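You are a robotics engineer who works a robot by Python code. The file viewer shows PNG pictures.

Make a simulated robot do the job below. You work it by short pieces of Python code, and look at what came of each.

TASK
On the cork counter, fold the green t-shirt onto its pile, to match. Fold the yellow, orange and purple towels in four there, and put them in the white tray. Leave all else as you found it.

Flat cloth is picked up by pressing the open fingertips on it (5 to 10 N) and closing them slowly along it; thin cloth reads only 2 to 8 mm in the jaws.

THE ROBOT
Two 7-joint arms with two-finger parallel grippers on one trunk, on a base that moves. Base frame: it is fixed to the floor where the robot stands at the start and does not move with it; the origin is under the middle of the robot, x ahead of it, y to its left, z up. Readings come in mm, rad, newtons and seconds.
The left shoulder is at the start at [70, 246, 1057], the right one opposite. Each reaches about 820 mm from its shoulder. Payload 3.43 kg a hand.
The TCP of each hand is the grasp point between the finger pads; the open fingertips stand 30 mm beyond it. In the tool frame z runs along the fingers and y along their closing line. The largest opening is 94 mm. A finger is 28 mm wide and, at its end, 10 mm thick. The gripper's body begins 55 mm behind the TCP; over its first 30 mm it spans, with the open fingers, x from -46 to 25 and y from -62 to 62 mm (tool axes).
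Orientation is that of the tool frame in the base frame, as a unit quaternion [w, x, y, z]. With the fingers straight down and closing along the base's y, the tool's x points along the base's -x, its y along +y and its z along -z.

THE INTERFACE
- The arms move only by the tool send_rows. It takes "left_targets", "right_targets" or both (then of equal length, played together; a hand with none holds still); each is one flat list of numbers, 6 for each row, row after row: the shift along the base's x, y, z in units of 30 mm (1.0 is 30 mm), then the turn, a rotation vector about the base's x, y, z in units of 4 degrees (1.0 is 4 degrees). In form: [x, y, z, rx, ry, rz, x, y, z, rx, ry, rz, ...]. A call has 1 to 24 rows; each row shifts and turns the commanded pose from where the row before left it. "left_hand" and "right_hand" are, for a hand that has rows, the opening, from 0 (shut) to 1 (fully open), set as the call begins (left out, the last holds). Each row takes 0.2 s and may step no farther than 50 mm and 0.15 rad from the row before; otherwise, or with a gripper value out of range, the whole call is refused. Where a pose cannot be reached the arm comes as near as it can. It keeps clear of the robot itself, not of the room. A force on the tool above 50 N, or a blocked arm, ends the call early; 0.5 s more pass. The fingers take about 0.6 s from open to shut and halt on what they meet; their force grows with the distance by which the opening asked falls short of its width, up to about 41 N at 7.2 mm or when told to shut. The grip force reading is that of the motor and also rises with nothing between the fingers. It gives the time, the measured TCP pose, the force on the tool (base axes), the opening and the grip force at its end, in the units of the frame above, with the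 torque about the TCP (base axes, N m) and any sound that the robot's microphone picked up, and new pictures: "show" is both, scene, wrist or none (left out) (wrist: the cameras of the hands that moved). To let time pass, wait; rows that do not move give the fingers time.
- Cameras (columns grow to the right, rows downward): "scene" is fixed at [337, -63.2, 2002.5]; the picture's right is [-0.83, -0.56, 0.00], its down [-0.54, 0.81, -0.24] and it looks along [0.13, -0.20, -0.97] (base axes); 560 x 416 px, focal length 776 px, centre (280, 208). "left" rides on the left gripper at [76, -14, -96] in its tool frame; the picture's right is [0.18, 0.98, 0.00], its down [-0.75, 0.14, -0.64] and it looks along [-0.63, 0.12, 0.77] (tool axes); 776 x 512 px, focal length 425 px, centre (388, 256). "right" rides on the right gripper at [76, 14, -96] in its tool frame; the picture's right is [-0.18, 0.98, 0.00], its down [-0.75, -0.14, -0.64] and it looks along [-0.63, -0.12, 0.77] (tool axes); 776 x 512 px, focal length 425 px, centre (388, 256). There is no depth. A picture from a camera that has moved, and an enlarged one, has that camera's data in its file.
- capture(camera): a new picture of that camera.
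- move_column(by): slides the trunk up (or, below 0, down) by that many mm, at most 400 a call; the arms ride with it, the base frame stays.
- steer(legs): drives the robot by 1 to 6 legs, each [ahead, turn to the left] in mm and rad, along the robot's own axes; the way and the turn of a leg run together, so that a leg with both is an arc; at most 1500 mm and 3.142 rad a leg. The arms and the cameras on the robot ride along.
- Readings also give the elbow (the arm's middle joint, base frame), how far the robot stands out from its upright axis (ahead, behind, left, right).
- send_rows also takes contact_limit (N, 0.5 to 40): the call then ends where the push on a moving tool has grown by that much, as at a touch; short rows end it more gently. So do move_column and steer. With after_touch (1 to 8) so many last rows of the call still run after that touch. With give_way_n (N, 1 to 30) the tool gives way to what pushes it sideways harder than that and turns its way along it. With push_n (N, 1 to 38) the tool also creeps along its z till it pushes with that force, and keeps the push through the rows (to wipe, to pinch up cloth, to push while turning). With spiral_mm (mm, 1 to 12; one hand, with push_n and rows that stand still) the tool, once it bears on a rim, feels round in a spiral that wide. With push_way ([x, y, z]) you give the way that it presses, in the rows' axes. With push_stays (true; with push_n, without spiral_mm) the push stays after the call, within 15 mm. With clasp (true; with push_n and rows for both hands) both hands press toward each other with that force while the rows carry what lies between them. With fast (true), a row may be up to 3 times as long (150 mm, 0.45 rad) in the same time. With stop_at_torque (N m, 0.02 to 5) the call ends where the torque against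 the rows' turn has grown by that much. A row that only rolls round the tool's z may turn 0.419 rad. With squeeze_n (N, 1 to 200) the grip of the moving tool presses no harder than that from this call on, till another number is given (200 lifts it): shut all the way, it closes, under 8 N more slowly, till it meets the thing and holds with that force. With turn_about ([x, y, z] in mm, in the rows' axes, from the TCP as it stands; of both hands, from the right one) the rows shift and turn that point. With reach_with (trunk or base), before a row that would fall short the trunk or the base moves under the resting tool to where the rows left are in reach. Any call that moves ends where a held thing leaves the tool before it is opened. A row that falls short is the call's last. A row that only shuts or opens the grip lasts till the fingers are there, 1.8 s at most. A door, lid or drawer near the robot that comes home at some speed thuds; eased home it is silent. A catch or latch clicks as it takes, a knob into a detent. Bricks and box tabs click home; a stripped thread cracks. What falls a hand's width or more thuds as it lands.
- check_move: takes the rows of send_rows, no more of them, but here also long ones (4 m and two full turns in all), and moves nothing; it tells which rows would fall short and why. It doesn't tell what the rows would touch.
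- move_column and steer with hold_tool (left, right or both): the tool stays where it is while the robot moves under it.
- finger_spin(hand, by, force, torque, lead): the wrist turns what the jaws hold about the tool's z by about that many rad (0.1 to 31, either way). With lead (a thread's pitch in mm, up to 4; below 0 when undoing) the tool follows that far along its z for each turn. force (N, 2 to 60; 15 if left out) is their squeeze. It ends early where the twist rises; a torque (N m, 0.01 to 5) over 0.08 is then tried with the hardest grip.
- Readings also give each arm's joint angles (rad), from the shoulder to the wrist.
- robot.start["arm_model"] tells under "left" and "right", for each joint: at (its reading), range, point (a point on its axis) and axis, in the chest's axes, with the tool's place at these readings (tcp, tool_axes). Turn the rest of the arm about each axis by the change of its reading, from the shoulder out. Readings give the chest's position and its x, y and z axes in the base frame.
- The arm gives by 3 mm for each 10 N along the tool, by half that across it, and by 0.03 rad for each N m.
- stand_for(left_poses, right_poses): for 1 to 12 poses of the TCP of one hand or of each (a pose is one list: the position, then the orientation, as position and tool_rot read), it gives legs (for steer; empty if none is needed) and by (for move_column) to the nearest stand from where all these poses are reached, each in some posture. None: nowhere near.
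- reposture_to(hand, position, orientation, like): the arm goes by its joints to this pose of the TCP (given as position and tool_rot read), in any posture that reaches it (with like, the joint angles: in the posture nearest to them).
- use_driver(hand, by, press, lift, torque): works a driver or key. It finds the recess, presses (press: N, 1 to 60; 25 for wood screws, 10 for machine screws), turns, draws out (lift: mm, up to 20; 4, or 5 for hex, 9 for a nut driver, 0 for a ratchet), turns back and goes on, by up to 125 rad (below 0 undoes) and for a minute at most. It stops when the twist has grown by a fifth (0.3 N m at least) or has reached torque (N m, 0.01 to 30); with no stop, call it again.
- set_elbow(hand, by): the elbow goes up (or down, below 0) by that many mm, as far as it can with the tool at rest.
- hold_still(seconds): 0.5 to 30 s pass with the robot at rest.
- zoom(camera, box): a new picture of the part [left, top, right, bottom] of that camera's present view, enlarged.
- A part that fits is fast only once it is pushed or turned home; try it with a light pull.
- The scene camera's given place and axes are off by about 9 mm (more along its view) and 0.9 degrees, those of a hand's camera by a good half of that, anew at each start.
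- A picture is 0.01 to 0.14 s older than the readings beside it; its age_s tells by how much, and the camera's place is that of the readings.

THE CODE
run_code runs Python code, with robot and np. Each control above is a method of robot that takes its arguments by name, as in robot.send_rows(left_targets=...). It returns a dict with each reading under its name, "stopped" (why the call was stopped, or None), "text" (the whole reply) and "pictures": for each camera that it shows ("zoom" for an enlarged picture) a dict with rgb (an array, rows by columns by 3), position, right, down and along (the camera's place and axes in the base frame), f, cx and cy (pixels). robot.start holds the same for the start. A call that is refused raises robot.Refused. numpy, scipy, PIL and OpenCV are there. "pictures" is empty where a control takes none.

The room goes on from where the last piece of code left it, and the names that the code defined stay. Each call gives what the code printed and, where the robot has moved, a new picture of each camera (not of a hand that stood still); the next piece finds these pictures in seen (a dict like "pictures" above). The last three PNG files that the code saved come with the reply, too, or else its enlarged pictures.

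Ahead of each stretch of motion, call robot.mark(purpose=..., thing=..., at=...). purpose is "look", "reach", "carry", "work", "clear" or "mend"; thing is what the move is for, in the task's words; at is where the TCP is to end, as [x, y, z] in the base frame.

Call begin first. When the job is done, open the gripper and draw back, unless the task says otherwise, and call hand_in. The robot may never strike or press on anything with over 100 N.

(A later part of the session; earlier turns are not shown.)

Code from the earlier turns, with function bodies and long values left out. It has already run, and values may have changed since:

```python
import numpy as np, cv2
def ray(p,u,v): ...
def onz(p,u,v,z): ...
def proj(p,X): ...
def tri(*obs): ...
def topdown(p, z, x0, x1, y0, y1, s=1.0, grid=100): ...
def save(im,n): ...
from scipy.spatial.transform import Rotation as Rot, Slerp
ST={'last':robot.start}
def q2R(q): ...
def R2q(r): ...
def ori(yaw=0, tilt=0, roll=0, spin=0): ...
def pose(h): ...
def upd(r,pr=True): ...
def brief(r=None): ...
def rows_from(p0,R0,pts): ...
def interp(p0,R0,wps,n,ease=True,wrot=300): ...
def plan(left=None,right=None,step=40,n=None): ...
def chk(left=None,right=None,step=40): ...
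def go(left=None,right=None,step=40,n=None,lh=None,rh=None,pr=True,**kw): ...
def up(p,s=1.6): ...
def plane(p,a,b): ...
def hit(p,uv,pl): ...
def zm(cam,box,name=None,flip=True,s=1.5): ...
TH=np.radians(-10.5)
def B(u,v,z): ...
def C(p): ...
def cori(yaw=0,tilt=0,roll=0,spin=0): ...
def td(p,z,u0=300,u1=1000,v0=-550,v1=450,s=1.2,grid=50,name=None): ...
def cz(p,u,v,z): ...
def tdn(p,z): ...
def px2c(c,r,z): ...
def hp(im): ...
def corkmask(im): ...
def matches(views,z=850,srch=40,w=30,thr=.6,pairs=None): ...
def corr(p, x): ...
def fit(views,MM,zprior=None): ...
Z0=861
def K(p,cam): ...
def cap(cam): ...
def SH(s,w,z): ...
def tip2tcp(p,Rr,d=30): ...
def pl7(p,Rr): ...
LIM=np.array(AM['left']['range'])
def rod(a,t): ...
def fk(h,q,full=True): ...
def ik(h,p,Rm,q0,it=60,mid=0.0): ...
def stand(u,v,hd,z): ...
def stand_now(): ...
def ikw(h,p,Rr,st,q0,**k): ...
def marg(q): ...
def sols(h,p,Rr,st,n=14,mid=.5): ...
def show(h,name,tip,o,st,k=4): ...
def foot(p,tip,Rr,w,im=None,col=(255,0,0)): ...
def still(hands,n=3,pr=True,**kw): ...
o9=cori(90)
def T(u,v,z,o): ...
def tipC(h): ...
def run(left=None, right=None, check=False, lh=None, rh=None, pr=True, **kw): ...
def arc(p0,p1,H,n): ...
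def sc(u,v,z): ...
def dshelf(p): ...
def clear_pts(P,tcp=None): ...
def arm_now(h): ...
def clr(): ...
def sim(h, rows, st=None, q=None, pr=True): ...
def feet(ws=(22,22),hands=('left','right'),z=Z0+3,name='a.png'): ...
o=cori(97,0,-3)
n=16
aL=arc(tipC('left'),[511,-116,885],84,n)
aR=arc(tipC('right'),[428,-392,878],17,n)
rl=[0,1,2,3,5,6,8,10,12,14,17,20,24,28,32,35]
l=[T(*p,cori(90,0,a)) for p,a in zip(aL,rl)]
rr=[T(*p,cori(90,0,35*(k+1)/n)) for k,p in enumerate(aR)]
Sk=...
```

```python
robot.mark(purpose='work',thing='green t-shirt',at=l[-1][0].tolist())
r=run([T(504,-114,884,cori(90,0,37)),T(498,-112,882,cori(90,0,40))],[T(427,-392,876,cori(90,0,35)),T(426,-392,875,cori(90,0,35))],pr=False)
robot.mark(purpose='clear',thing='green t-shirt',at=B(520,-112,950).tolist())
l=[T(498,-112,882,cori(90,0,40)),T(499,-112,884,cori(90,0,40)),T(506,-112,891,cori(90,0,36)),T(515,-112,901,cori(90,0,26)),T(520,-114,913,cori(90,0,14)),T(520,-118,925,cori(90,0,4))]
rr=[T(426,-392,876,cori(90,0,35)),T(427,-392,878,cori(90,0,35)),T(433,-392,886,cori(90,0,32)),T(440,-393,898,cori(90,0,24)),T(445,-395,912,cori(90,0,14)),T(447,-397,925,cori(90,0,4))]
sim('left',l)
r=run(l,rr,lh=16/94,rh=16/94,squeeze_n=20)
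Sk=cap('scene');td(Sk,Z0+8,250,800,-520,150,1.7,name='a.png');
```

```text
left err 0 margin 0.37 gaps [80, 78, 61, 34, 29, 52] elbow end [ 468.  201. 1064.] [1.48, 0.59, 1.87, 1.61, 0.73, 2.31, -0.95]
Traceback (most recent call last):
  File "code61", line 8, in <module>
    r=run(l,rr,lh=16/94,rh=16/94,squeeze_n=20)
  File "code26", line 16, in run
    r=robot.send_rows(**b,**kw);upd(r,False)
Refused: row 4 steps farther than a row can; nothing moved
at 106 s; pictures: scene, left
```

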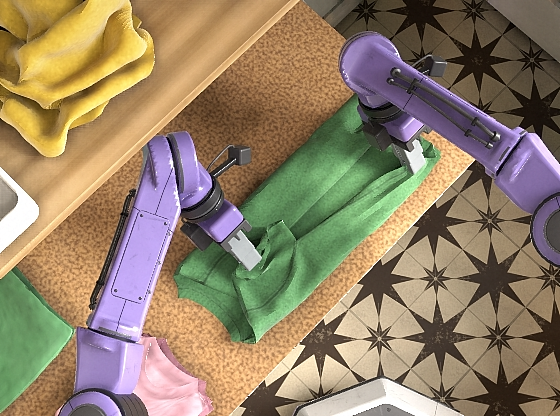

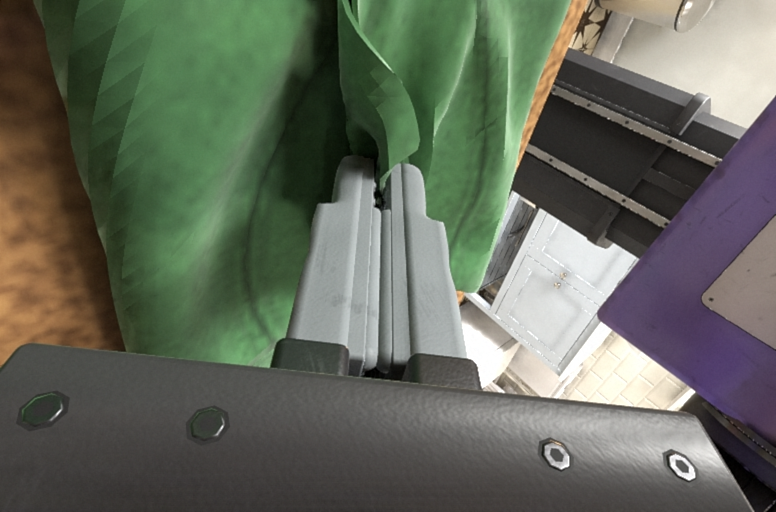

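```python
def subdiv(d,mm=46,rad=.14):
    hs=list(d);prev={h:pose(h) for h in hs};out={h:[] for h in hs}
    for i in range(len(d[hs[0]])):
        k=max(1,max(int(np.ceil(max(np.linalg.norm(d[h][i][0]-prev[h][0])/mm,(d[h][i][1]*prev[h][1].inv()).magnitude()/rad))) for h in hs))
        for h in hs:
            p0,R0=prev[h];p1,R1=d[h][i];rv=(R1*R0.inv()).as_rotvec()
            for j in range(1,k+1): out[h].append((p0+(p1-p0)*j/k,Rot.from_rotvec(rv*j/k)*R0))
            prev[h]=(np.array(p1,float),R1)
    return out
_run=run
def run(left=None,right=None,**kw):
    d={h:w for h,w in (('left',left),('right',right)) if w is not None}
    if not kw.get('fast'): d=subdiv(d)
    return _run(d.get('left'),d.get('right'),**kw)
l=[T(498,-112,882,cori(90,0,40)),T(499,-112,884,cori(90,0,40)),T(505,-112,890,cori(90,0,36)),T(512,-112,897,cori(90,0,29)),T(517,-113,905,cori(90,0,21)),T(520,-115,915,cori(90,0,13)),T(520,-118,925,cori(90,0,5))]
rr=[T(426,-392,876,cori(90,0,35)),T(427,-392,878,cori(90,0,35)),T(433,-392,886,cori(90,0,32)),T(439,-393,896,cori(90,0,26)),T(443,-394,906,cori(90,0,19)),T(446,-395,916,cori(90,0,12)),T(447,-397,925,cori(90,0,5))]
r=run(l,rr,lh=16/94,rh=16/94,squeeze_n=20)
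Sk=cap('scene');td(Sk,Z0+8,250,800,-520,150,1.7,name='a.png');
```

```text
t 108.1 stopped: None | sound: None
  l [ 492.8 -210.9  954.9] F [ 0.3 -0.2  0.1] w 16.2 g 0.0 elb [ 496.  111. 1061.] j [1.47, 0.58, 1.89, 1.6, 0.72, 2.33, -0.97]
  r [ 369.6 -471.9  954.5] F [ 0.   0.1 -0.3] w 16.3 g 0.1 elb [  51. -490. 1164.] j [1.94, 0.52, 1.21, 1.35, -0.58, -1.9, -0.65]
  tips [ 520.5 -117.6  925. ] [ 446.8 -396.5  924.6]
at 108 s; pictures: scene, right, left, a.png
```

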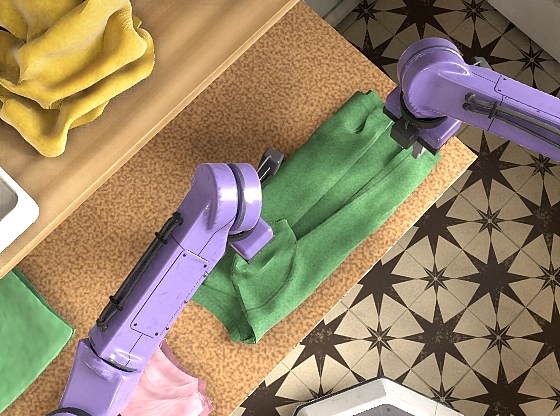

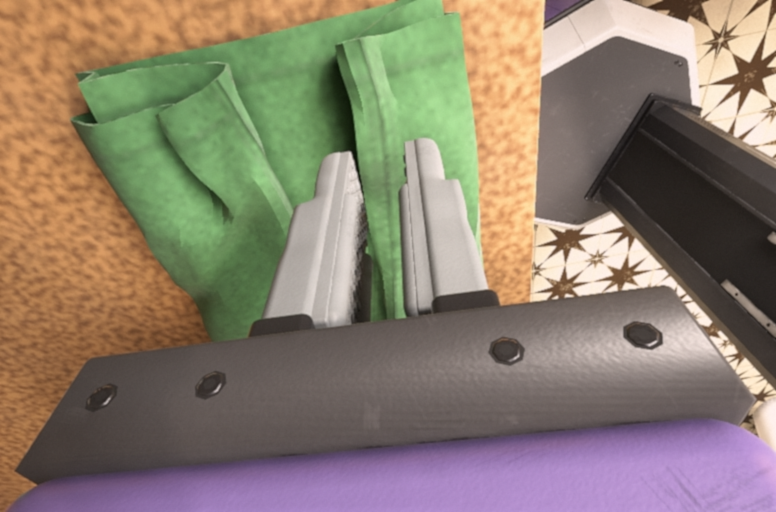

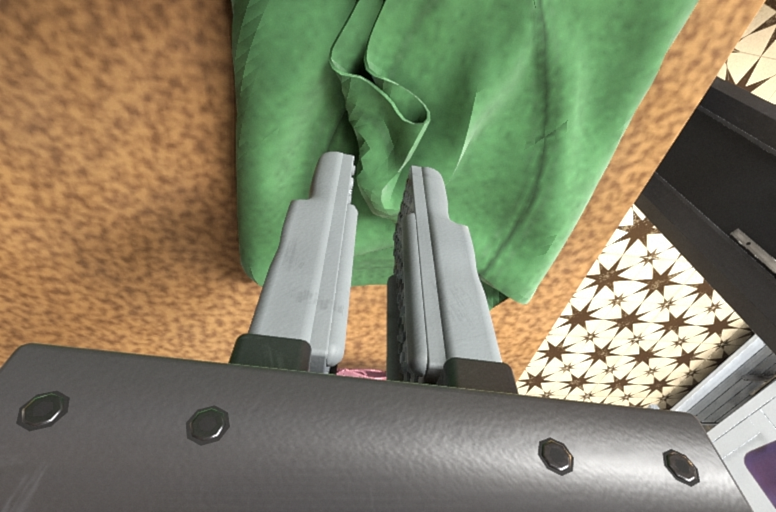

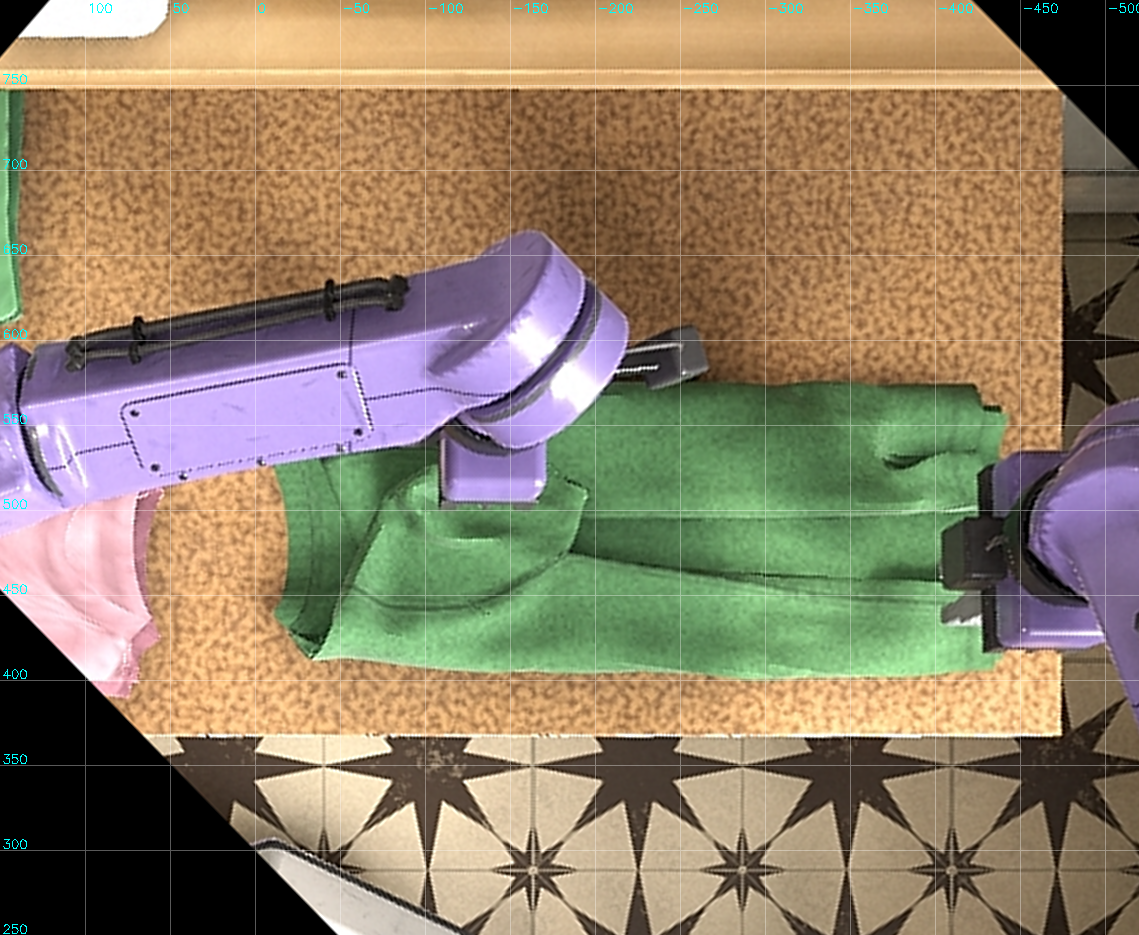

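```python
Zl=K(zm('left',[260,0,560,260],'a.png',flip=False),'left')
Zs=K(robot.zoom(camera='scene',box=[220,200,320,300])['pictures']['zoom'],'scene');td(Zs,880,430,570,-220,-40,5,grid=25,name='b.png')
pr_=cap('right');td(pr_,866,380,600,-470,-330,4.5,grid=25,name='c.png');
for px in [(332,62),(428,120),(385,212),(365,65),(370,0)]: print(px,[cz(K(seen['left'],'left'),*px,z) for z in (872,885,898)])
```

```text
(332, 62) [array([ 537.6, -142.3,  872. ]), array([ 537.8, -146.1,  885. ]), array([ 537.9, -149.8,  898. ])]
(428, 120) [array([ 495.1, -125.4,  872. ]), array([ 498.5, -130.4,  885. ]), array([ 501.8, -135.4,  898. ])]
(385, 212) [array([505. , -76.4, 872. ]), array([507.6, -85.1, 885. ]), array([510.2, -93.8, 898. ])]
(365, 65) [array([ 525. , -143.2,  872. ]), array([ 526.1, -146.9,  885. ]), array([ 527.2, -150.6,  898. ])]
(370, 0) [array([ 526.4, -165.2,  872. ]), array([ 527.4, -167.2,  885. ]), array([ 528.4, -169.3,  898. ])]
at 108 s; pictures: a.png, b.png, c.png
```

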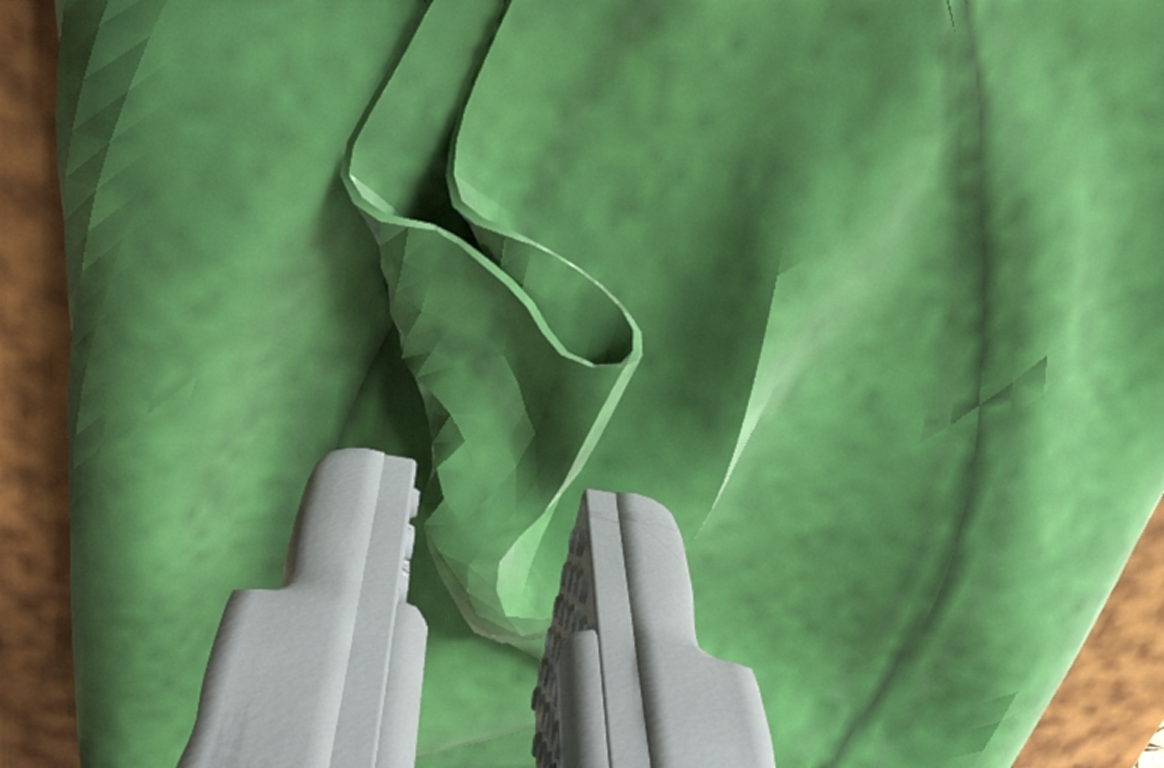

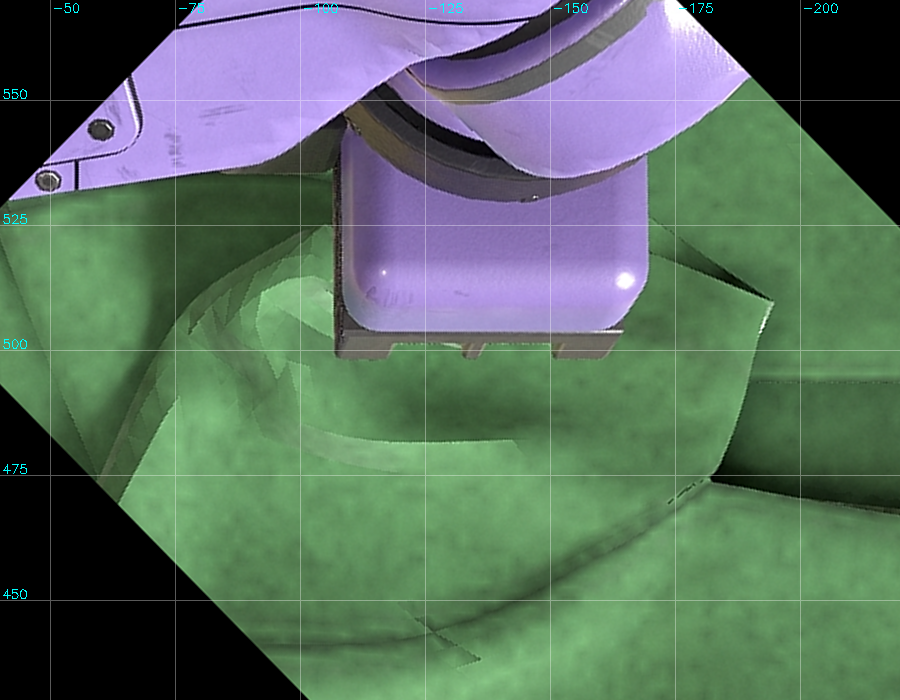

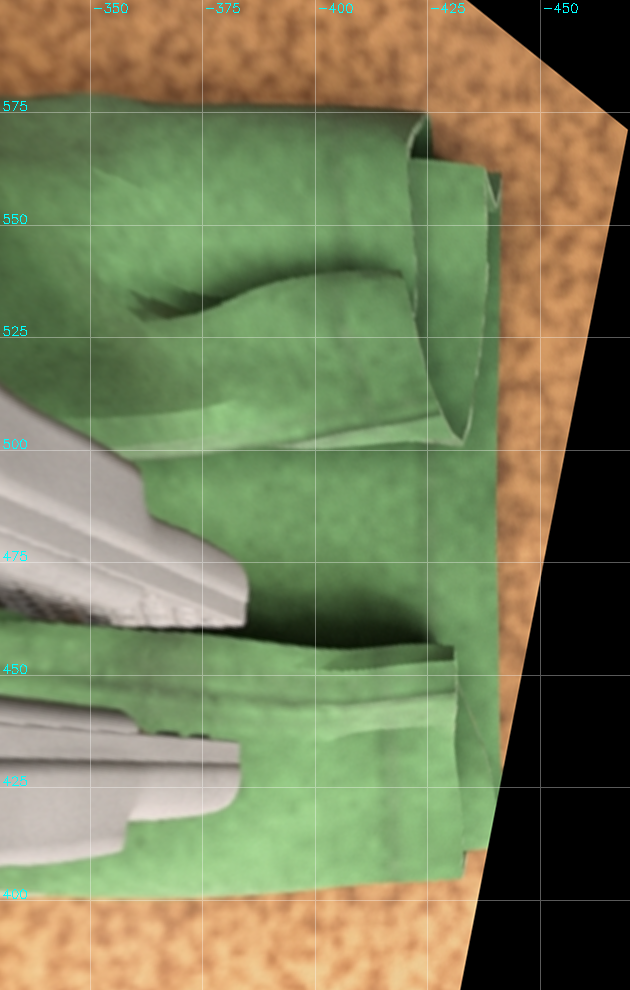

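```python
def lean(o,toward_deg,ang):
    # leans the hand so that the wrist goes toward heading 'toward_deg' (counter frame) by ang
    ax=B(-np.sin(np.radians(toward_deg)),np.cos(np.radians(toward_deg)),0)
    return Rot.from_rotvec(ax*np.radians(ang))*o
print(C(lean(cori(0),90,30).apply([0,0,-100])))
def segd(a,b,c,d):
    t=np.linspace(0,1,10);A=a+np.outer(t,b-a);Cc=c+np.outer(t,d-c);return np.linalg.norm(A[:,None]-Cc[None],axis=2).min()
def armgap(PL,PR,tl,tr):
    SL=[(PL[1],PL[3]),(PL[3],PL[5]),(PL[5],tl)];SR=[(PR[1],PR[3]),(PR[3],PR[5]),(PR[5],tr)]
    return min(segd(*a,*b) for i,a in enumerate(SL) for j,b in enumerate(SR) if not (i>=1 and j>=1))
def wr(T_): return C(T_[0]-T_[1].apply([0,0,190]))
def shoulder(h,u,v,hd,z):
    a=np.radians(hd);s=246 if h=='left' else -246
    return np.array([u+70*np.cos(a)-s*np.sin(a),v+70*np.sin(a)+s*np.cos(a),z])
def search(Ls,Rs,us=range(0,181,20),vs=range(-360,101,20),hs=range(-45,46,5),zs=(1080,),top=8):
    WL=np.array([wr(t) for t in Ls]);WR=np.array([wr(t) for t in Rs]);out=[]
    for u in us:
        for v in vs:
            for hd in hs:
                for z in zs:
                    sl,sr=shoulder('left',u,v,hd,z),shoulder('right',u,v,hd,z)
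                    d=np.r_[np.linalg.norm(WL-sl,axis=1),np.linalg.norm(WR-sr,axis=1)]
                    x=np.r_[np.linalg.norm(WR-sl,axis=1),np.linalg.norm(WL-sr,axis=1)]
                    out.append((round(min(620-d.max(),d.min()-255,x.min()-200)),u,v,hd,z))
    out.sort(reverse=True);print(out[:top]);return out
for ln in (20,30):
    Ls=[T(555,-418,861,lean(cori(180),90,-4)),T(555,-225,1000,lean(cori(180),90,10)),T(555,-40,885,lean(cori(180),90,ln))]
    Rs=[T(421,-420,861,lean(cori(0),90,-4)),T(421,-225,1000,lean(cori(0),90,10)),T(421,-45,885,lean(cori(0),90,ln))]
    out=search(Ls,Rs)
```

```text
[ 0.  50.  86.6]
[(30, 80, -200, -10, 1080), (27, 80, -220, -5, 1080), (25, 80, -220, -10, 1080), (23, 100, -240, -5, 1080), (23, 60, -180, -15, 1080), (22, 80, -240, -5, 1080), (21, 80, -240, 0, 1080), (20, 100, -220, -5, 1080)]
[(18, 100, -200, -5, 1080), (18, 100, -220, -5, 1080), (15, 80, -180, -10, 1080), (13, 80, -200, -10, 1080), (12, 100, -200, -10, 1080), (11, 80, -180, -15, 1080), (11, 80, -200, -5, 1080), (11, 60, -140, -20, 1080)]
at 108 s; pictures: none, as the robot has not moved
```

```python
robot.mark(purpose='work',thing='green t-shirt',at=B(535,-124,914).tolist())
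l=[T(*p,o9) for p in [(505,-120,922),(488,-123,912),(481,-124,896),(483,-124,886),(497,-124,884),(514,-124,884),(531,-124,884),(540,-124,892),(540,-126,912)]]
r=run(l,lh=0)
```

```text
t 110.3 stopped: None | sound: None
  l [ 507.3 -222.8  941.9] F [-0.2  0.3 -0.2] w 0.0 g 4.3 elb [ 495.1  104.  1058. ] j [1.46, 0.56, 1.86, 1.57, 0.66, 2.27, -0.96]
  r [ 369.1 -472.1  954.3] F [-0.1  0.4  0.1] w 16.3 g 0.1 elb [  51. -489. 1163.] j [1.94, 0.52, 1.21, 1.35, -0.58, -1.9, -0.65]
  tips [ 539.3 -126.5  911.9] [ 446.3 -396.8  924.4]
at 110 s; pictures: scene, left
```

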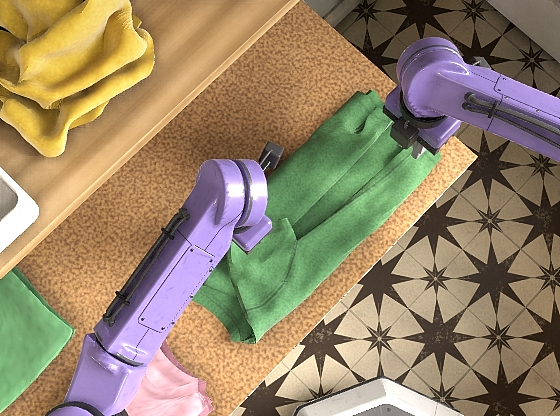

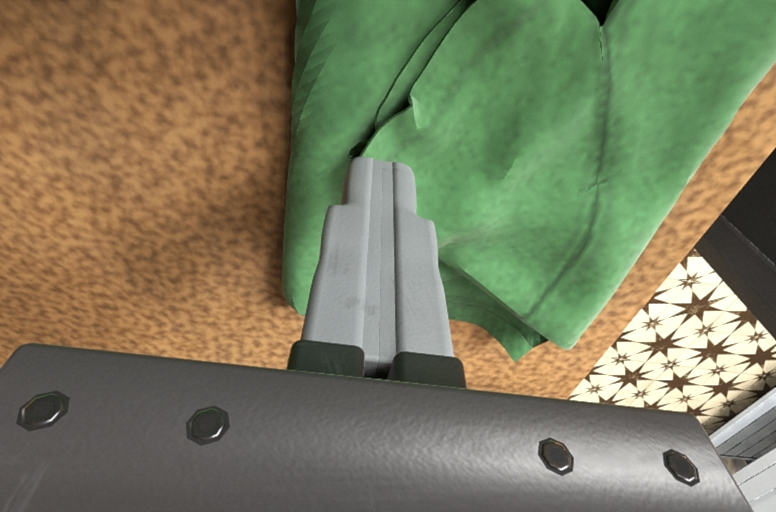

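```python
def via(st_to,Tp,st_from=None):
    st_from=st_from or stand_now();M=st_from[1]@st_to[1].T
    return (st_from[0]+M@(Tp[0]-st_to[0]),Rot.from_matrix(M)*Tp[1])
def base_now():
    r=ST['last'];p=C(r['chest position']);a=np.array(r['chest axes'][0]);return p[0],p[1],np.degrees(np.arctan2(a[1],a[0])-TH),p[2]
print(base_now())
st2=stand(90,-200,-8,base_now()[3])
oL=lean(cori(180),90,-4);oR=lean(cori(0),90,-4)
l=interp(*pose('left'),[via(st2,T(535,-395,925,oL))],14);rr=interp(*pose('right'),[via(st2,T(405,-440,925,oR))],14)
ql=sim('left',l);qr=sim('right',rr)
n=20
aL=arc([555,-418,861],[555,-40,885],135,n);aR=arc([421,-420,861],[421,-45,885],135,n)
fl=[T(*p,lean(cori(180),90,-4+32*(k+1)/n)) for k,p in enumerate(aL)];fr=[T(*p,lean(cori(0),90,-4+32*(k+1)/n)) for k,p in enumerate(aR)]
sim('left',[T(555,-418,861,oL)]+fl,st2,ql);sim('right',[T(421,-420,861,oR)]+fr,st2,qr)
ok=run(l,rr,check=True)
```

```text
(np.float64(7.400660017382837), np.float64(-3.7135200695716), np.float64(-25.66512462435475), np.float64(1078.1))
left err 0 margin 0.16 gaps [59, 71, 83, 96, 108, 121, 133, 146, 158, 171, 183, 196, 208, 215] elbow end [ 383.  -16. 1054.] [1.44, -0.24, 1.95, 1.09, 0.24, 2.52, 0.39]
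right err 0 margin 0.13 gaps [127, 144, 161, 178, 195, 213, 231, 249, 268, 286, 304, 323, 341, 351] elbow end [ -51. -512. 1215.] [2.66, 1.02, 0.7, 2.39, -0.66, -1.5, 1.36]
left err 0 margin 0.0 gaps [76, 59, 45, 34, 27, 25, 25, 25, 25, 26, 26, 26, 25, 25, 25, 25, 26, 33, 44, 59, 77] elbow end [ 316.  289. 1008.] [0.67, 1.24, 2.57, 2.11, 1.2, 1.71, 0.34]
right err 200 margin 0.0 gaps [182, 173, 167, 162, 160, 159, 159, 159, 159, 159, 159, 159, 159, 159, 159, 154, 135, 107, 87, 81, 93] elbow end [ 397. -350. 1087.] [1.61, -0.4, 1.55, 1.0, -0.34, -2.77, 2.72]
26 every row is in reach
at 110 s; pictures: scene
```

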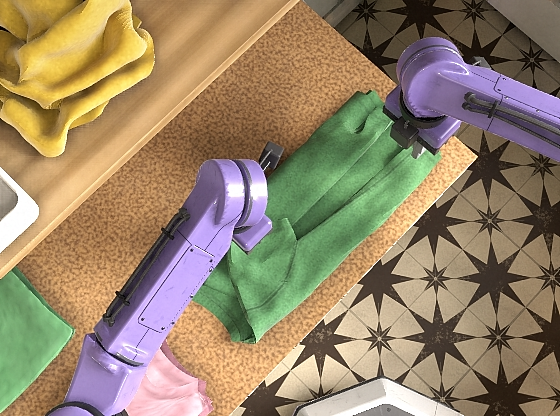

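```python
def best(h,Tp,st,n=10,sgn=None):
    s=sols(h,Tp[0],Tp[1],st,n)
    s=[x for x in s if sgn is None or np.sign(x[0][5])==sgn]
    return ('%.2f'%marg(s[0][0]),np.round(s[0][0],1).tolist(),s[0][1][3].round().tolist(),int(clear_pts(s[0][1]).min())) if s else None
for hd,z in ((-8,1078),(-8,1180),(10,1078),(10,1180)):
    st_=stand(90,-200,hd,z);print('stand',hd,z)
    for ln in (15,28):
        print('  R end',ln,best('right',T(421,-45,885,lean(cori(0),90,ln)),st_,sgn=-1))
    print('  L end',best('left',T(555,-40,885,lean(cori(180),90,28)),st_,sgn=1))
    print('  L start',best('left',T(555,-418,861,oL),st_,sgn=1))
    print('  L apex',best('left',T(555,-230,1005,lean(cori(180),90,12)),st_,sgn=1))
    print('  R apex',best('right',T(421,-230,1005,lean(cori(0),90,12)),st_,sgn=-1))
```

```text
stand -8 1078
  R end 15 None
  R end 28 None
  L end ('0.41', [2.0, 1.4, 1.2, 2.1, 1.6, 1.4, 0.4], [315.0, 298.0, 1099.0], 77)
  L start ('0.08', [1.7, -0.3, 1.4, 0.9, 1.2, 1.9, 0.7], [439.0, -120.0, 1109.0], 76)
  L apex ('0.76', [2.1, 0.6, 1.4, 1.8, 1.5, 1.7, 0.8], [441.0, 131.0, 1197.0], 26)
  R apex ('0.56', [2.4, 0.2, 1.3, 1.8, -0.3, -1.8, 1.9], [321.0, -497.0, 1288.0], 159)
stand -8 1180
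  R end 15 None
  R end 28 None
  L end ('0.46', [1.8, 1.3, 1.0, 2.1, 1.6, 1.0, 0.4], [333.0, 290.0, 1190.0], 77)
  L start ('0.05', [1.5, -0.3, 1.4, 0.8, 1.0, 1.7, 0.8], [433.0, -127.0, 1143.0], 76)
  L apex ('0.66', [1.9, 0.6, 1.4, 1.9, 1.4, 1.5, 0.9], [457.0, 136.0, 1250.0], 26)
  R apex ('0.49', [2.2, 0.1, 1.2, 1.9, -0.5, -1.6, 1.9], [356.0, -486.0, 1354.0], 159)
stand 10 1078
  R end 15 ('0.19', [2.1, -0.2, 1.2, 1.5, -0.4, -1.7, 2.2], [423.0, -302.0, 1216.0], 153)
  R end 28 ('0.01', [2.1, -0.4, 1.1, 1.3, -0.2, -2.0, 2.3], [405.0, -257.0, 1193.0], 171)
  L end ('0.73', [1.7, 0.8, 1.4, 1.8, 1.6, 1.4, 0.3], [299.0, 280.0, 1103.0], 77)
  L start None
  L apex ('0.50', [2.0, 0.1, 1.5, 1.4, 1.6, 1.7, 0.6], [378.0, 100.0, 1197.0], 26)
  R apex ('0.39', [2.5, 0.5, 1.2, 2.1, -0.2, -1.8, 2.1], [388.0, -512.0, 1287.0], 159)
stand 10 1180
  R end 15 ('0.17', [1.8, -0.2, 1.1, 1.5, -0.7, -1.6, 2.2], [451.0, -291.0, 1238.0], 128)
  R end 28 ('0.00', [1.7, -0.4, 1.1, 1.2, -0.5, -2.0, 2.3], [429.0, -251.0, 1211.0], 148)
  L end ('0.78', [1.5, 0.8, 1.4, 1.7, 1.5, 1.2, 0.3], [306.0, 274.0, 1157.0], 77)
  L start None
  L apex ('0.52', [1.8, 0.1, 1.4, 1.5, 1.5, 1.5, 0.7], [395.0, 110.0, 1243.0], 26)
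  R apex ('0.29', [2.4, 0.4, 1.0, 2.2, -0.6, -1.5, 2.1], [415.0, -485.0, 1370.0], 159)
at 110 s; pictures: none, as the robot has not moved
```

```python
def ik(h,p,Rm,q0,it=60,mid=0.0):
    q=np.array(q0,float);c=LIM.mean(1);w=(LIM[:,1]-LIM[:,0])/2
    for k in range(it):
        t,Rt,P,A=fk(h,q)
        e=np.r_[(p-t)/300,Rot.from_matrix(Rm@Rt.T).as_rotvec()]
        push=np.maximum(0,.25-(q-LIM[:,0]))-np.maximum(0,.25-(LIM[:,1]-q));push[3]=0
        if np.linalg.norm(e)<1e-3 and ((mid==0 and (not push.any() or k>12)) or k>it*.6): break
        J=np.vstack([np.cross(A,t-P).T/300,A.T])
        Ji=J.T@np.linalg.inv(J@J.T+1e-3*np.eye(6));dq=Ji@e
        N=np.eye(7)-Ji@J
        if mid and k<it*.6: dq+=N@(-mid*((q-c)/w)**5)
        elif k<10: dq+=N@push
        m=np.abs(dq).max()
        if m>.4: dq*=.4/m
        q=np.clip(q+dq,LIM[:,0],LIM[:,1])
    t,Rt,P,A=fk(h,q)
    return q,np.linalg.norm(p-t)+300*Rot.from_matrix(Rm@Rt.T).magnitude(),P
zc=1078
st2=stand(100,-62,-38,zc);st3=stand(100,-62,-5,zc)
l=interp(*pose('left'),[via(st2,T(535,-400,925,oL))],14);rr=interp(*pose('right'),[via(st2,T(405,-430,925,oR))],14)
ql=sim('left',l);qr=sim('right',rr)
fl=[T(*p,lean(cori(180),90,-4+30*((k+1)/n)**1.5)) for k,p in enumerate(aL)];fr=[T(*p,lean(cori(0),90,-4+30*((k+1)/n)**1.5)) for k,p in enumerate(aR)]
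ql=sim('left',[T(555,-418,861,oL)]+fl[:10],st2,ql);qr=sim('right',[T(421,-420,861,oR)]+fr[:10],st2,qr)
for hd in np.linspace(-38,-5,6):
    ql=sim('left',[fl[9]],stand(100,-62,hd,zc),ql,pr=hd==-5);qr=sim('right',[fr[9]],stand(100,-62,hd,zc),qr,pr=hd==-5)
ql=sim('left',fl[10:],st3,ql);qr=sim('right',fr[10:],st3,qr)
sim('left',interp(*fl[-1],[T(555,-100,930,cori(180)),T(555,-230,880,oL)],10),st3,ql);sim('right',interp(*fr[-1],[T(421,-100,930,cori(0)),T(421,-230,880,oR)],10),st3,qr);
```

```text
left err 0 margin 0.28 gaps [54, 57, 59, 61, 63, 65, 67, 69, 71, 72, 74, 75, 77, 78] elbow end [ 435.   57. 1046.] [1.42, 0.07, 2.02, 1.14, 0.18, 2.59, 0.59]
right err 0 margin 0.69 gaps [121, 126, 132, 137, 143, 149, 155, 161, 167, 173, 179, 185, 192, 195] elbow end [  99. -460. 1235.] [2.28, 0.53, 0.94, 1.81, -0.53, -1.46, 0.73]
left err 0 margin 0.25 gaps [76, 59, 45, 34, 27, 25, 22, 18, 15, 12, 12] elbow end [ 597.   84. 1059.] [1.41, 0.73, 2.19, 1.91, 0.52, 2.61, 0.73]
right err 0 margin 0.43 gaps [182, 174, 167, 162, 159, 159, 158, 158, 159, 159, 159] elbow end [ 153. -391. 1310.] [2.54, 0.03, 1.18, 1.72, -0.23, -1.57, 1.14]
left err 0 margin 0.29 gaps [27] elbow end [ 469.   93. 1094.] [1.58, -0.12, 2.02, 1.21, 0.53, 2.4, 0.48]
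right err 0 margin 0.24 gaps [159] elbow end [ 246. -487. 1290.] [2.72, 0.68, 0.95, 2.24, -0.3, -1.7, 1.6]
left err 0 margin 0.24 gaps [27, 26, 25, 25, 25, 25, 31, 41, 56, 74] elbow end [405. 324. 946.] [0.9, 0.68, 2.32, 2.02, 0.74, 1.96, 0.55]
right err 0 margin 0.18 gaps [159, 159, 159, 159, 159, 159, 161, 165, 172, 177] elbow end [ 380. -243. 1239.] [2.24, -0.22, 1.16, 1.71, -0.37, -1.79, 2.08]
left err 0 margin 0.22 gaps [66, 53, 44, 36, 32, 37, 43, 49, 57, 61] elbow end [ 462.   74. 1051.] [1.45, -0.18, 1.78, 1.14, 0.53, 2.26, 0.55]
right err 0 margin 0.1 gaps [174, 170, 166, 163, 161, 163, 166, 169, 172, 174] elbow end [ 294. -548. 1169.] [2.14, 0.96, 1.1, 2.41, -0.88, -1.52, 1.7]
at 110 s; pictures: none, as the robot has not moved
```

```python
zc=base_now()[3]
st2=stand(85,-52,-38,zc)
l=interp(*pose('left'),[T(520,-135,925,cori(105)),via(st2,T(535,-405,925,oL))],13);rr=interp(*pose('right'),[via(st2,T(410,-425,925,oR))],13)
sim('left',l);sim('right',rr)
if run(l,rr,check=True):
    robot.mark(purpose='reach',thing='green t-shirt',at=B(555,-415,893).tolist())
    r=run(l,rr,lh=46/94,rh=46/94);clr()
    r=upd(robot.steer(legs=[[92,np.radians(-12.3)]]));clr();print(base_now(),tipC('left'),tipC('right'))
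```

```text
left err 0 margin 0.33 gaps [56, 64, 66, 66, 66, 66, 66, 65, 65, 64, 63, 61, 61] elbow end [ 427.   41. 1055.] [1.44, 0.01, 2.03, 0.99, 0.19, 2.53, 0.55]
right err 0 margin 0.72 gaps [120, 124, 129, 133, 137, 142, 147, 152, 157, 162, 167, 172, 175] elbow end [ 114. -452. 1232.] [2.24, 0.48, 0.95, 1.72, -0.51, -1.47, 0.7]
24 every row is in reach
t 115.6 stopped: None | sound: None
  l [ 468.3 -345.1  954.8] F [ 0.6 -0.4 -0.3] w 46.0 g 0.0 elb [ 427.  -38. 1053.] j [1.44, 0.01, 2.04, 0.99, 0.17, 2.54, 0.54]
  r [ 343.1 -370.3  955. ] F [-0.2  0.   0.4] w 46.4 g 0.1 elb [  30. -465. 1232.] j [2.24, 0.48, 0.94, 1.72, -0.5, -1.47, 0.69]
  tips [ 522.9 -251.9  924.9] [ 404.3 -299.4  925.1]
   left elbow [ 427.   41. 1053.] wrist [ 526. -267. 1145.] shelf gap [187.  61.  63.]
   right elbow [ 115. -452. 1232.] wrist [ 409. -315. 1144.] shelf gap [463. 175. 177.]
t 117.1 stopped: None | sound: None
  l [ 456.9 -497.9  953.8] F [-0.3 -0.9  0.1] w 46.0 g 0.1 elb [ 481. -187. 1053.] j [1.44, 0.01, 2.04, 1.0, 0.17, 2.54, 0.55]
  r [ 328.9 -496.4  953.8] F [0.3 0.6 0.4] w 46.4 g 0.1 elb [   3. -523. 1232.] j [2.24, 0.48, 0.94, 1.72, -0.5, -1.47, 0.69]
   left elbow [ 508.  -98. 1053.] wrist [ 540. -419. 1143.] shelf gap [125.  48.  50.]
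   right elbow [  99. -515. 1231.] wrist [ 415. -442. 1143.] shelf gap [479. 169. 171.]
(np.float64(87.81147524014992), np.float64(-54.001896412519976), np.float64(-37.7184836518001), np.float64(1078.0)) [ 540.  -404.2  923.9] [ 413.7 -425.8  923.9]
at 117 s; pictures: scene, right, left
```

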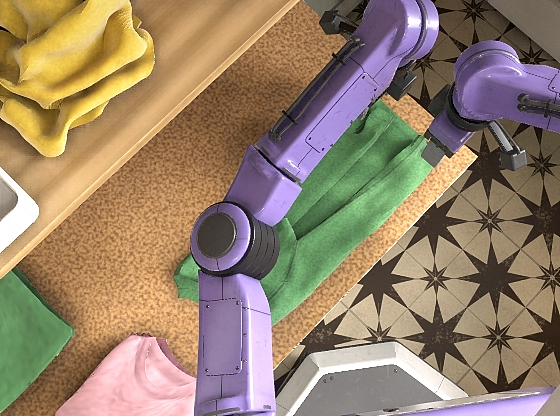

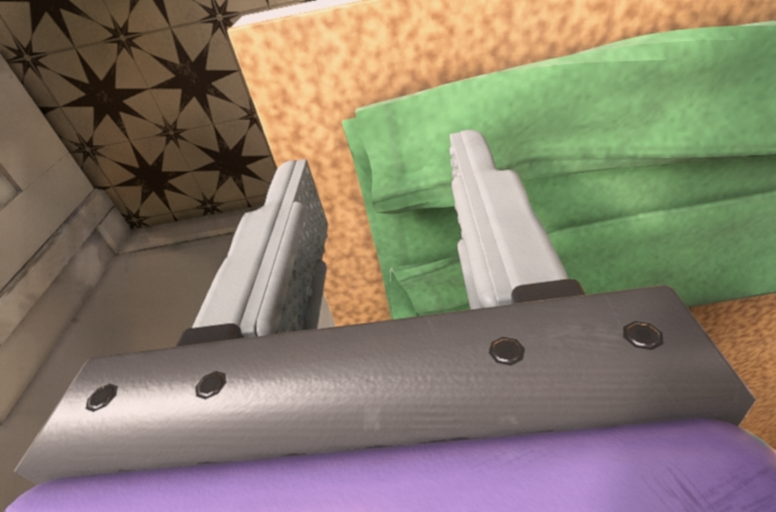

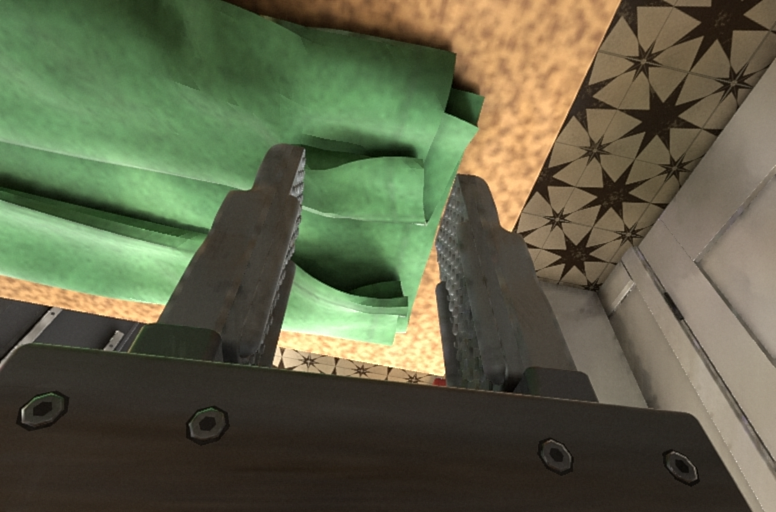

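```python
oL=lean(cori(180),90,-3);oR=lean(cori(0),90,-3)
l=interp(*pose('left'),[T(556,-418,890,oL),T(556,-418,864,oL)],5);rr=interp(*pose('right'),[T(420,-419,890,oR),T(420,-419,864,oR)],5)
r=run(l,rr,lh=50/94,rh=50/94,pr=False)
r=still(['left','right'],3,push_n=8,show='wrist');print(tipC('left'),tipC('right'))
save(np.vstack([r['pictures']['left']['rgb'][:340],r['pictures']['right']['rgb'][:340]]),'c.png')
r=still(['left','right'],4,left_hand=0,right_hand=0,squeeze_n=7.5,push_n=8)
zm('left',[290,50,480,240],'a.png',flip=False);zm('right',[290,50,480,240],'b.png',flip=False);
```

```text
t 119.5 stopped: None | sound: None
  l [ 469.7 -512.7  893.4] F [ 0.7 -1.   4.4] w 49.9 g 0.1 elb [ 466. -193. 1023.] j [1.32, -0.05, 2.09, 0.88, 0.15, 2.35, 0.58]
  r [ 335.5 -488.4  892.8] F [ 0.1 -0.4  5.4] w 50.4 g 0.0 elb [  26. -527. 1212.] j [2.15, 0.42, 0.9, 1.74, -0.65, -1.31, 0.7]
[ 555.2 -416.9  863.4] [ 418.9 -417.5  862.8]
t 124.0 stopped: None | sound: None
  l [ 469.5 -510.4  894.3] F [-1.   1.7  7.2] w 7.3 g 7.5 elb [ 467. -192. 1022.] j [1.32, -0.04, 2.09, 0.89, 0.15, 2.35, 0.59]
  r [ 335.6 -485.4  893.3] F [2.2 3.4 9.4] w 11.2 g 5.2 elb [  26. -527. 1212.] j [2.15, 0.42, 0.9, 1.74, -0.65, -1.3, 0.7]
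at 124 s; pictures: scene, right, left, c.png, a.png, b.png
```

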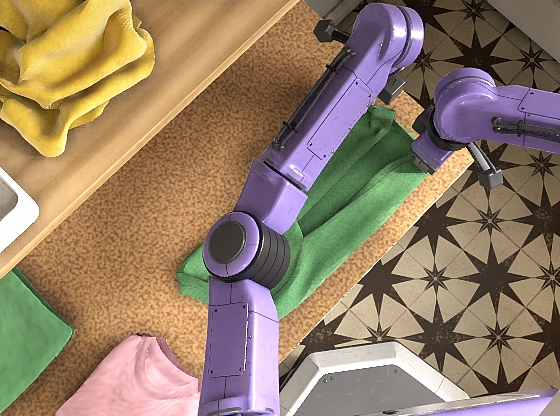

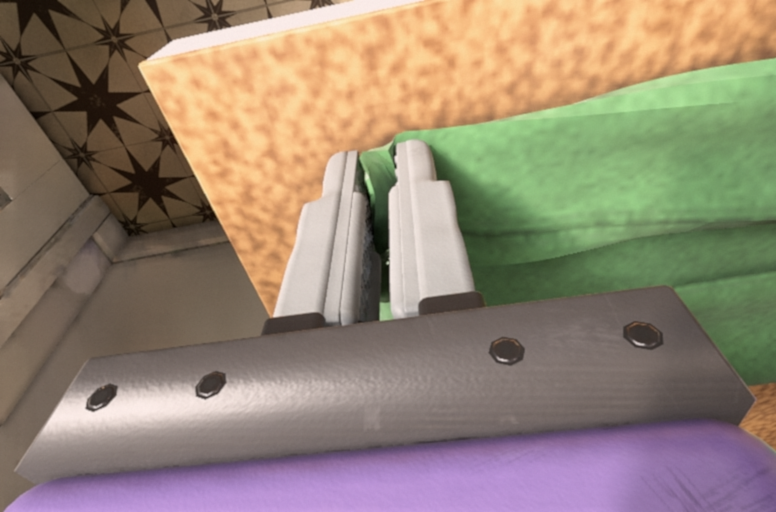

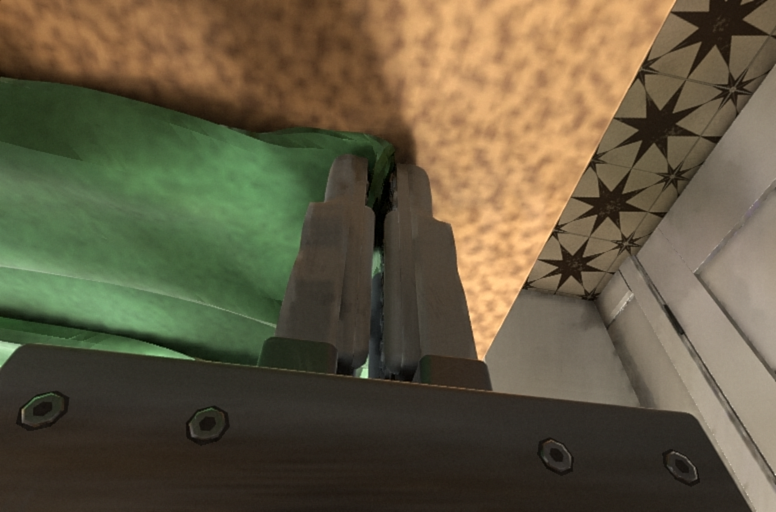

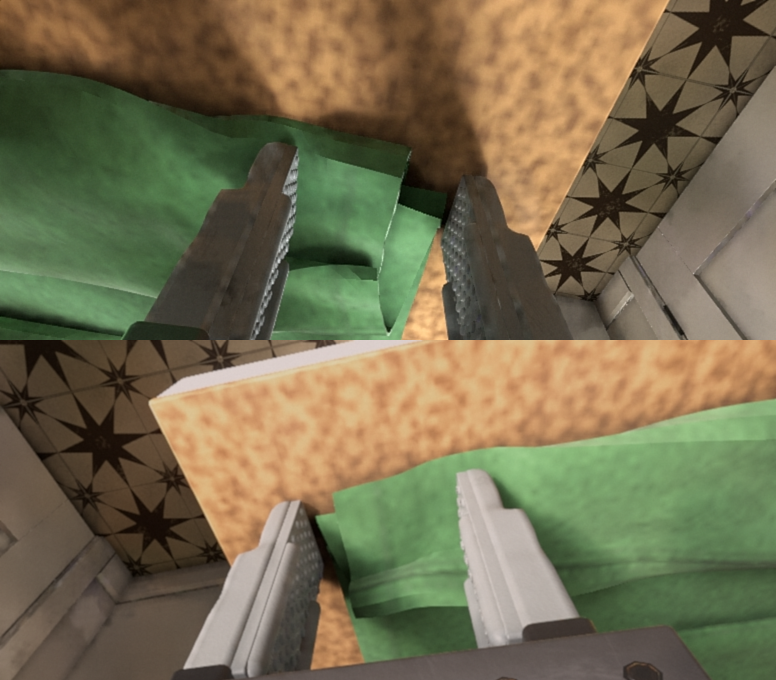

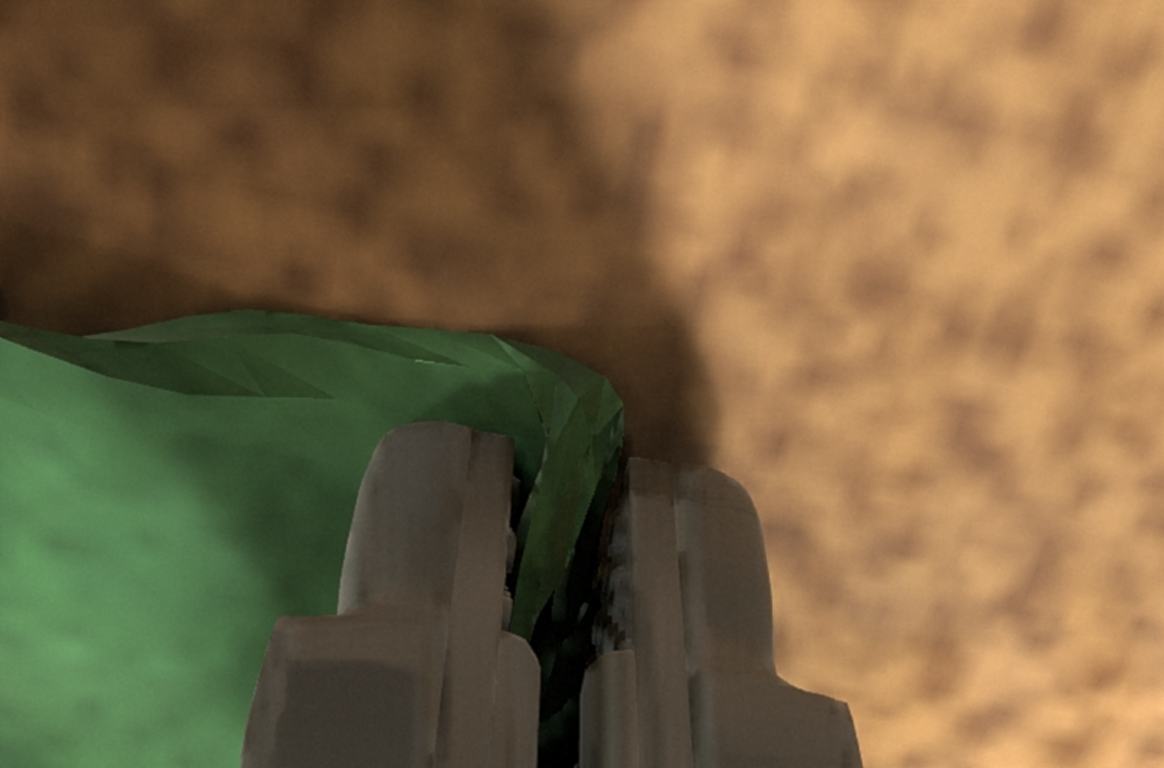

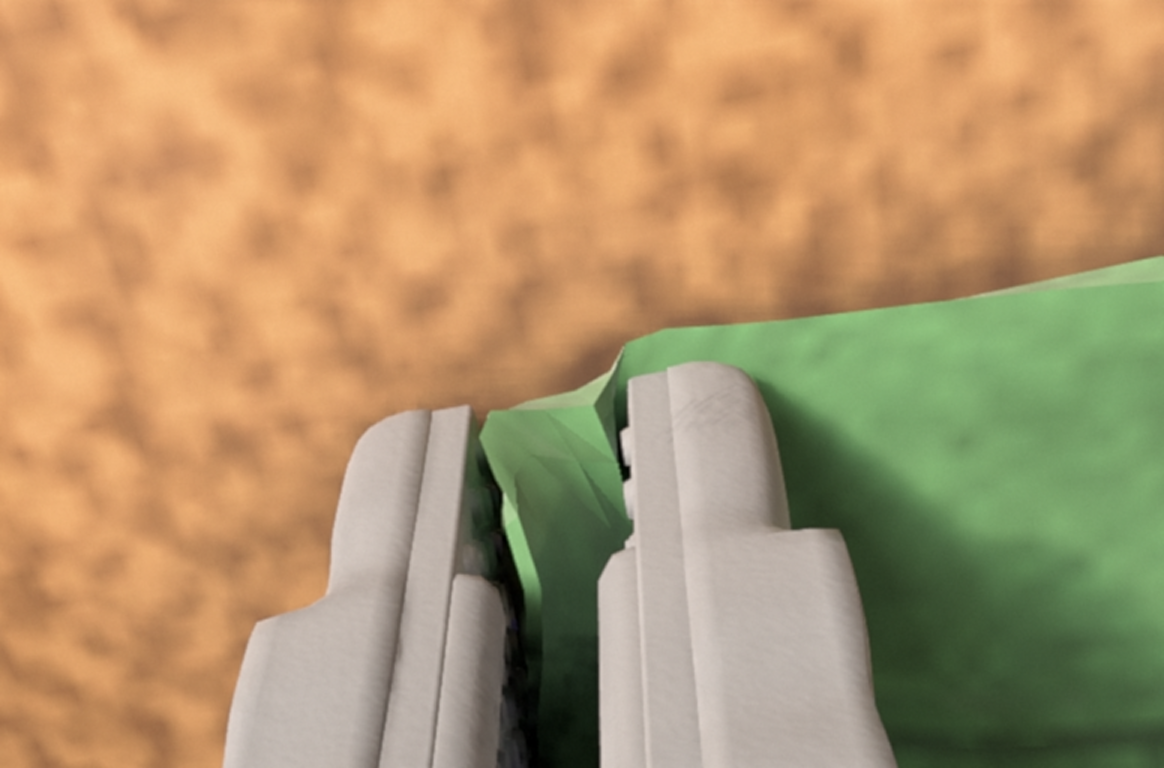

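```python
r=still(['left','right'],1,left_hand=0,right_hand=0,squeeze_n=35)
n=20
pL,pR=tipC('left'),tipC('right')
aL=arc(pL,[555,-40,885],140,n);aR=arc(pR,[420,-45,885],140,n)
for k in range(n):
    d=14*np.sin(np.pi*(k+1)/n);aL[k][0]-=d;aR[k][0]-=d
lns=[-3+31*((k+1)/n)**1.4 for k in range(n)]
fl=[T(*p,lean(cori(180),90,a)) for p,a in zip(aL,lns)];fr=[T(*p,lean(cori(0),90,a)) for p,a in zip(aR,lns)]
sim('left',fl[:10]);sim('right',fr[:10])
ok=run(fl[:10],fr[:10],check=True)
```

```text
t 124.9 stopped: None | sound: None
  l [ 469.2 -510.6  894.2] F [ 0.9 -0.7  8.1] w 5.1 g 41.1 elb [ 467. -192. 1022.] j [1.32, -0.04, 2.09, 0.89, 0.15, 2.35, 0.59]
  r [ 335.5 -486.2  893.5] F [ 1.   2.4 10.2] w 5.8 g 33.8 elb [  26. -527. 1213.] j [2.15, 0.42, 0.89, 1.74, -0.65, -1.3, 0.7]
left err 0 margin 0.25 gaps [58, 46, 38, 35, 35, 35, 32, 28, 26, 25] elbow end [ 582.   88. 1054.] [1.39, 0.69, 2.23, 1.89, 0.49, 2.61, 0.73]
right err 0 margin 0.39 gaps [177, 172, 170, 170, 171, 172, 173, 174, 175, 175] elbow end [ 133. -374. 1318.] [2.58, 0.03, 1.15, 1.73, -0.21, -1.58, 1.13]
10 every row is in reach
at 125 s; pictures: scene, right
```

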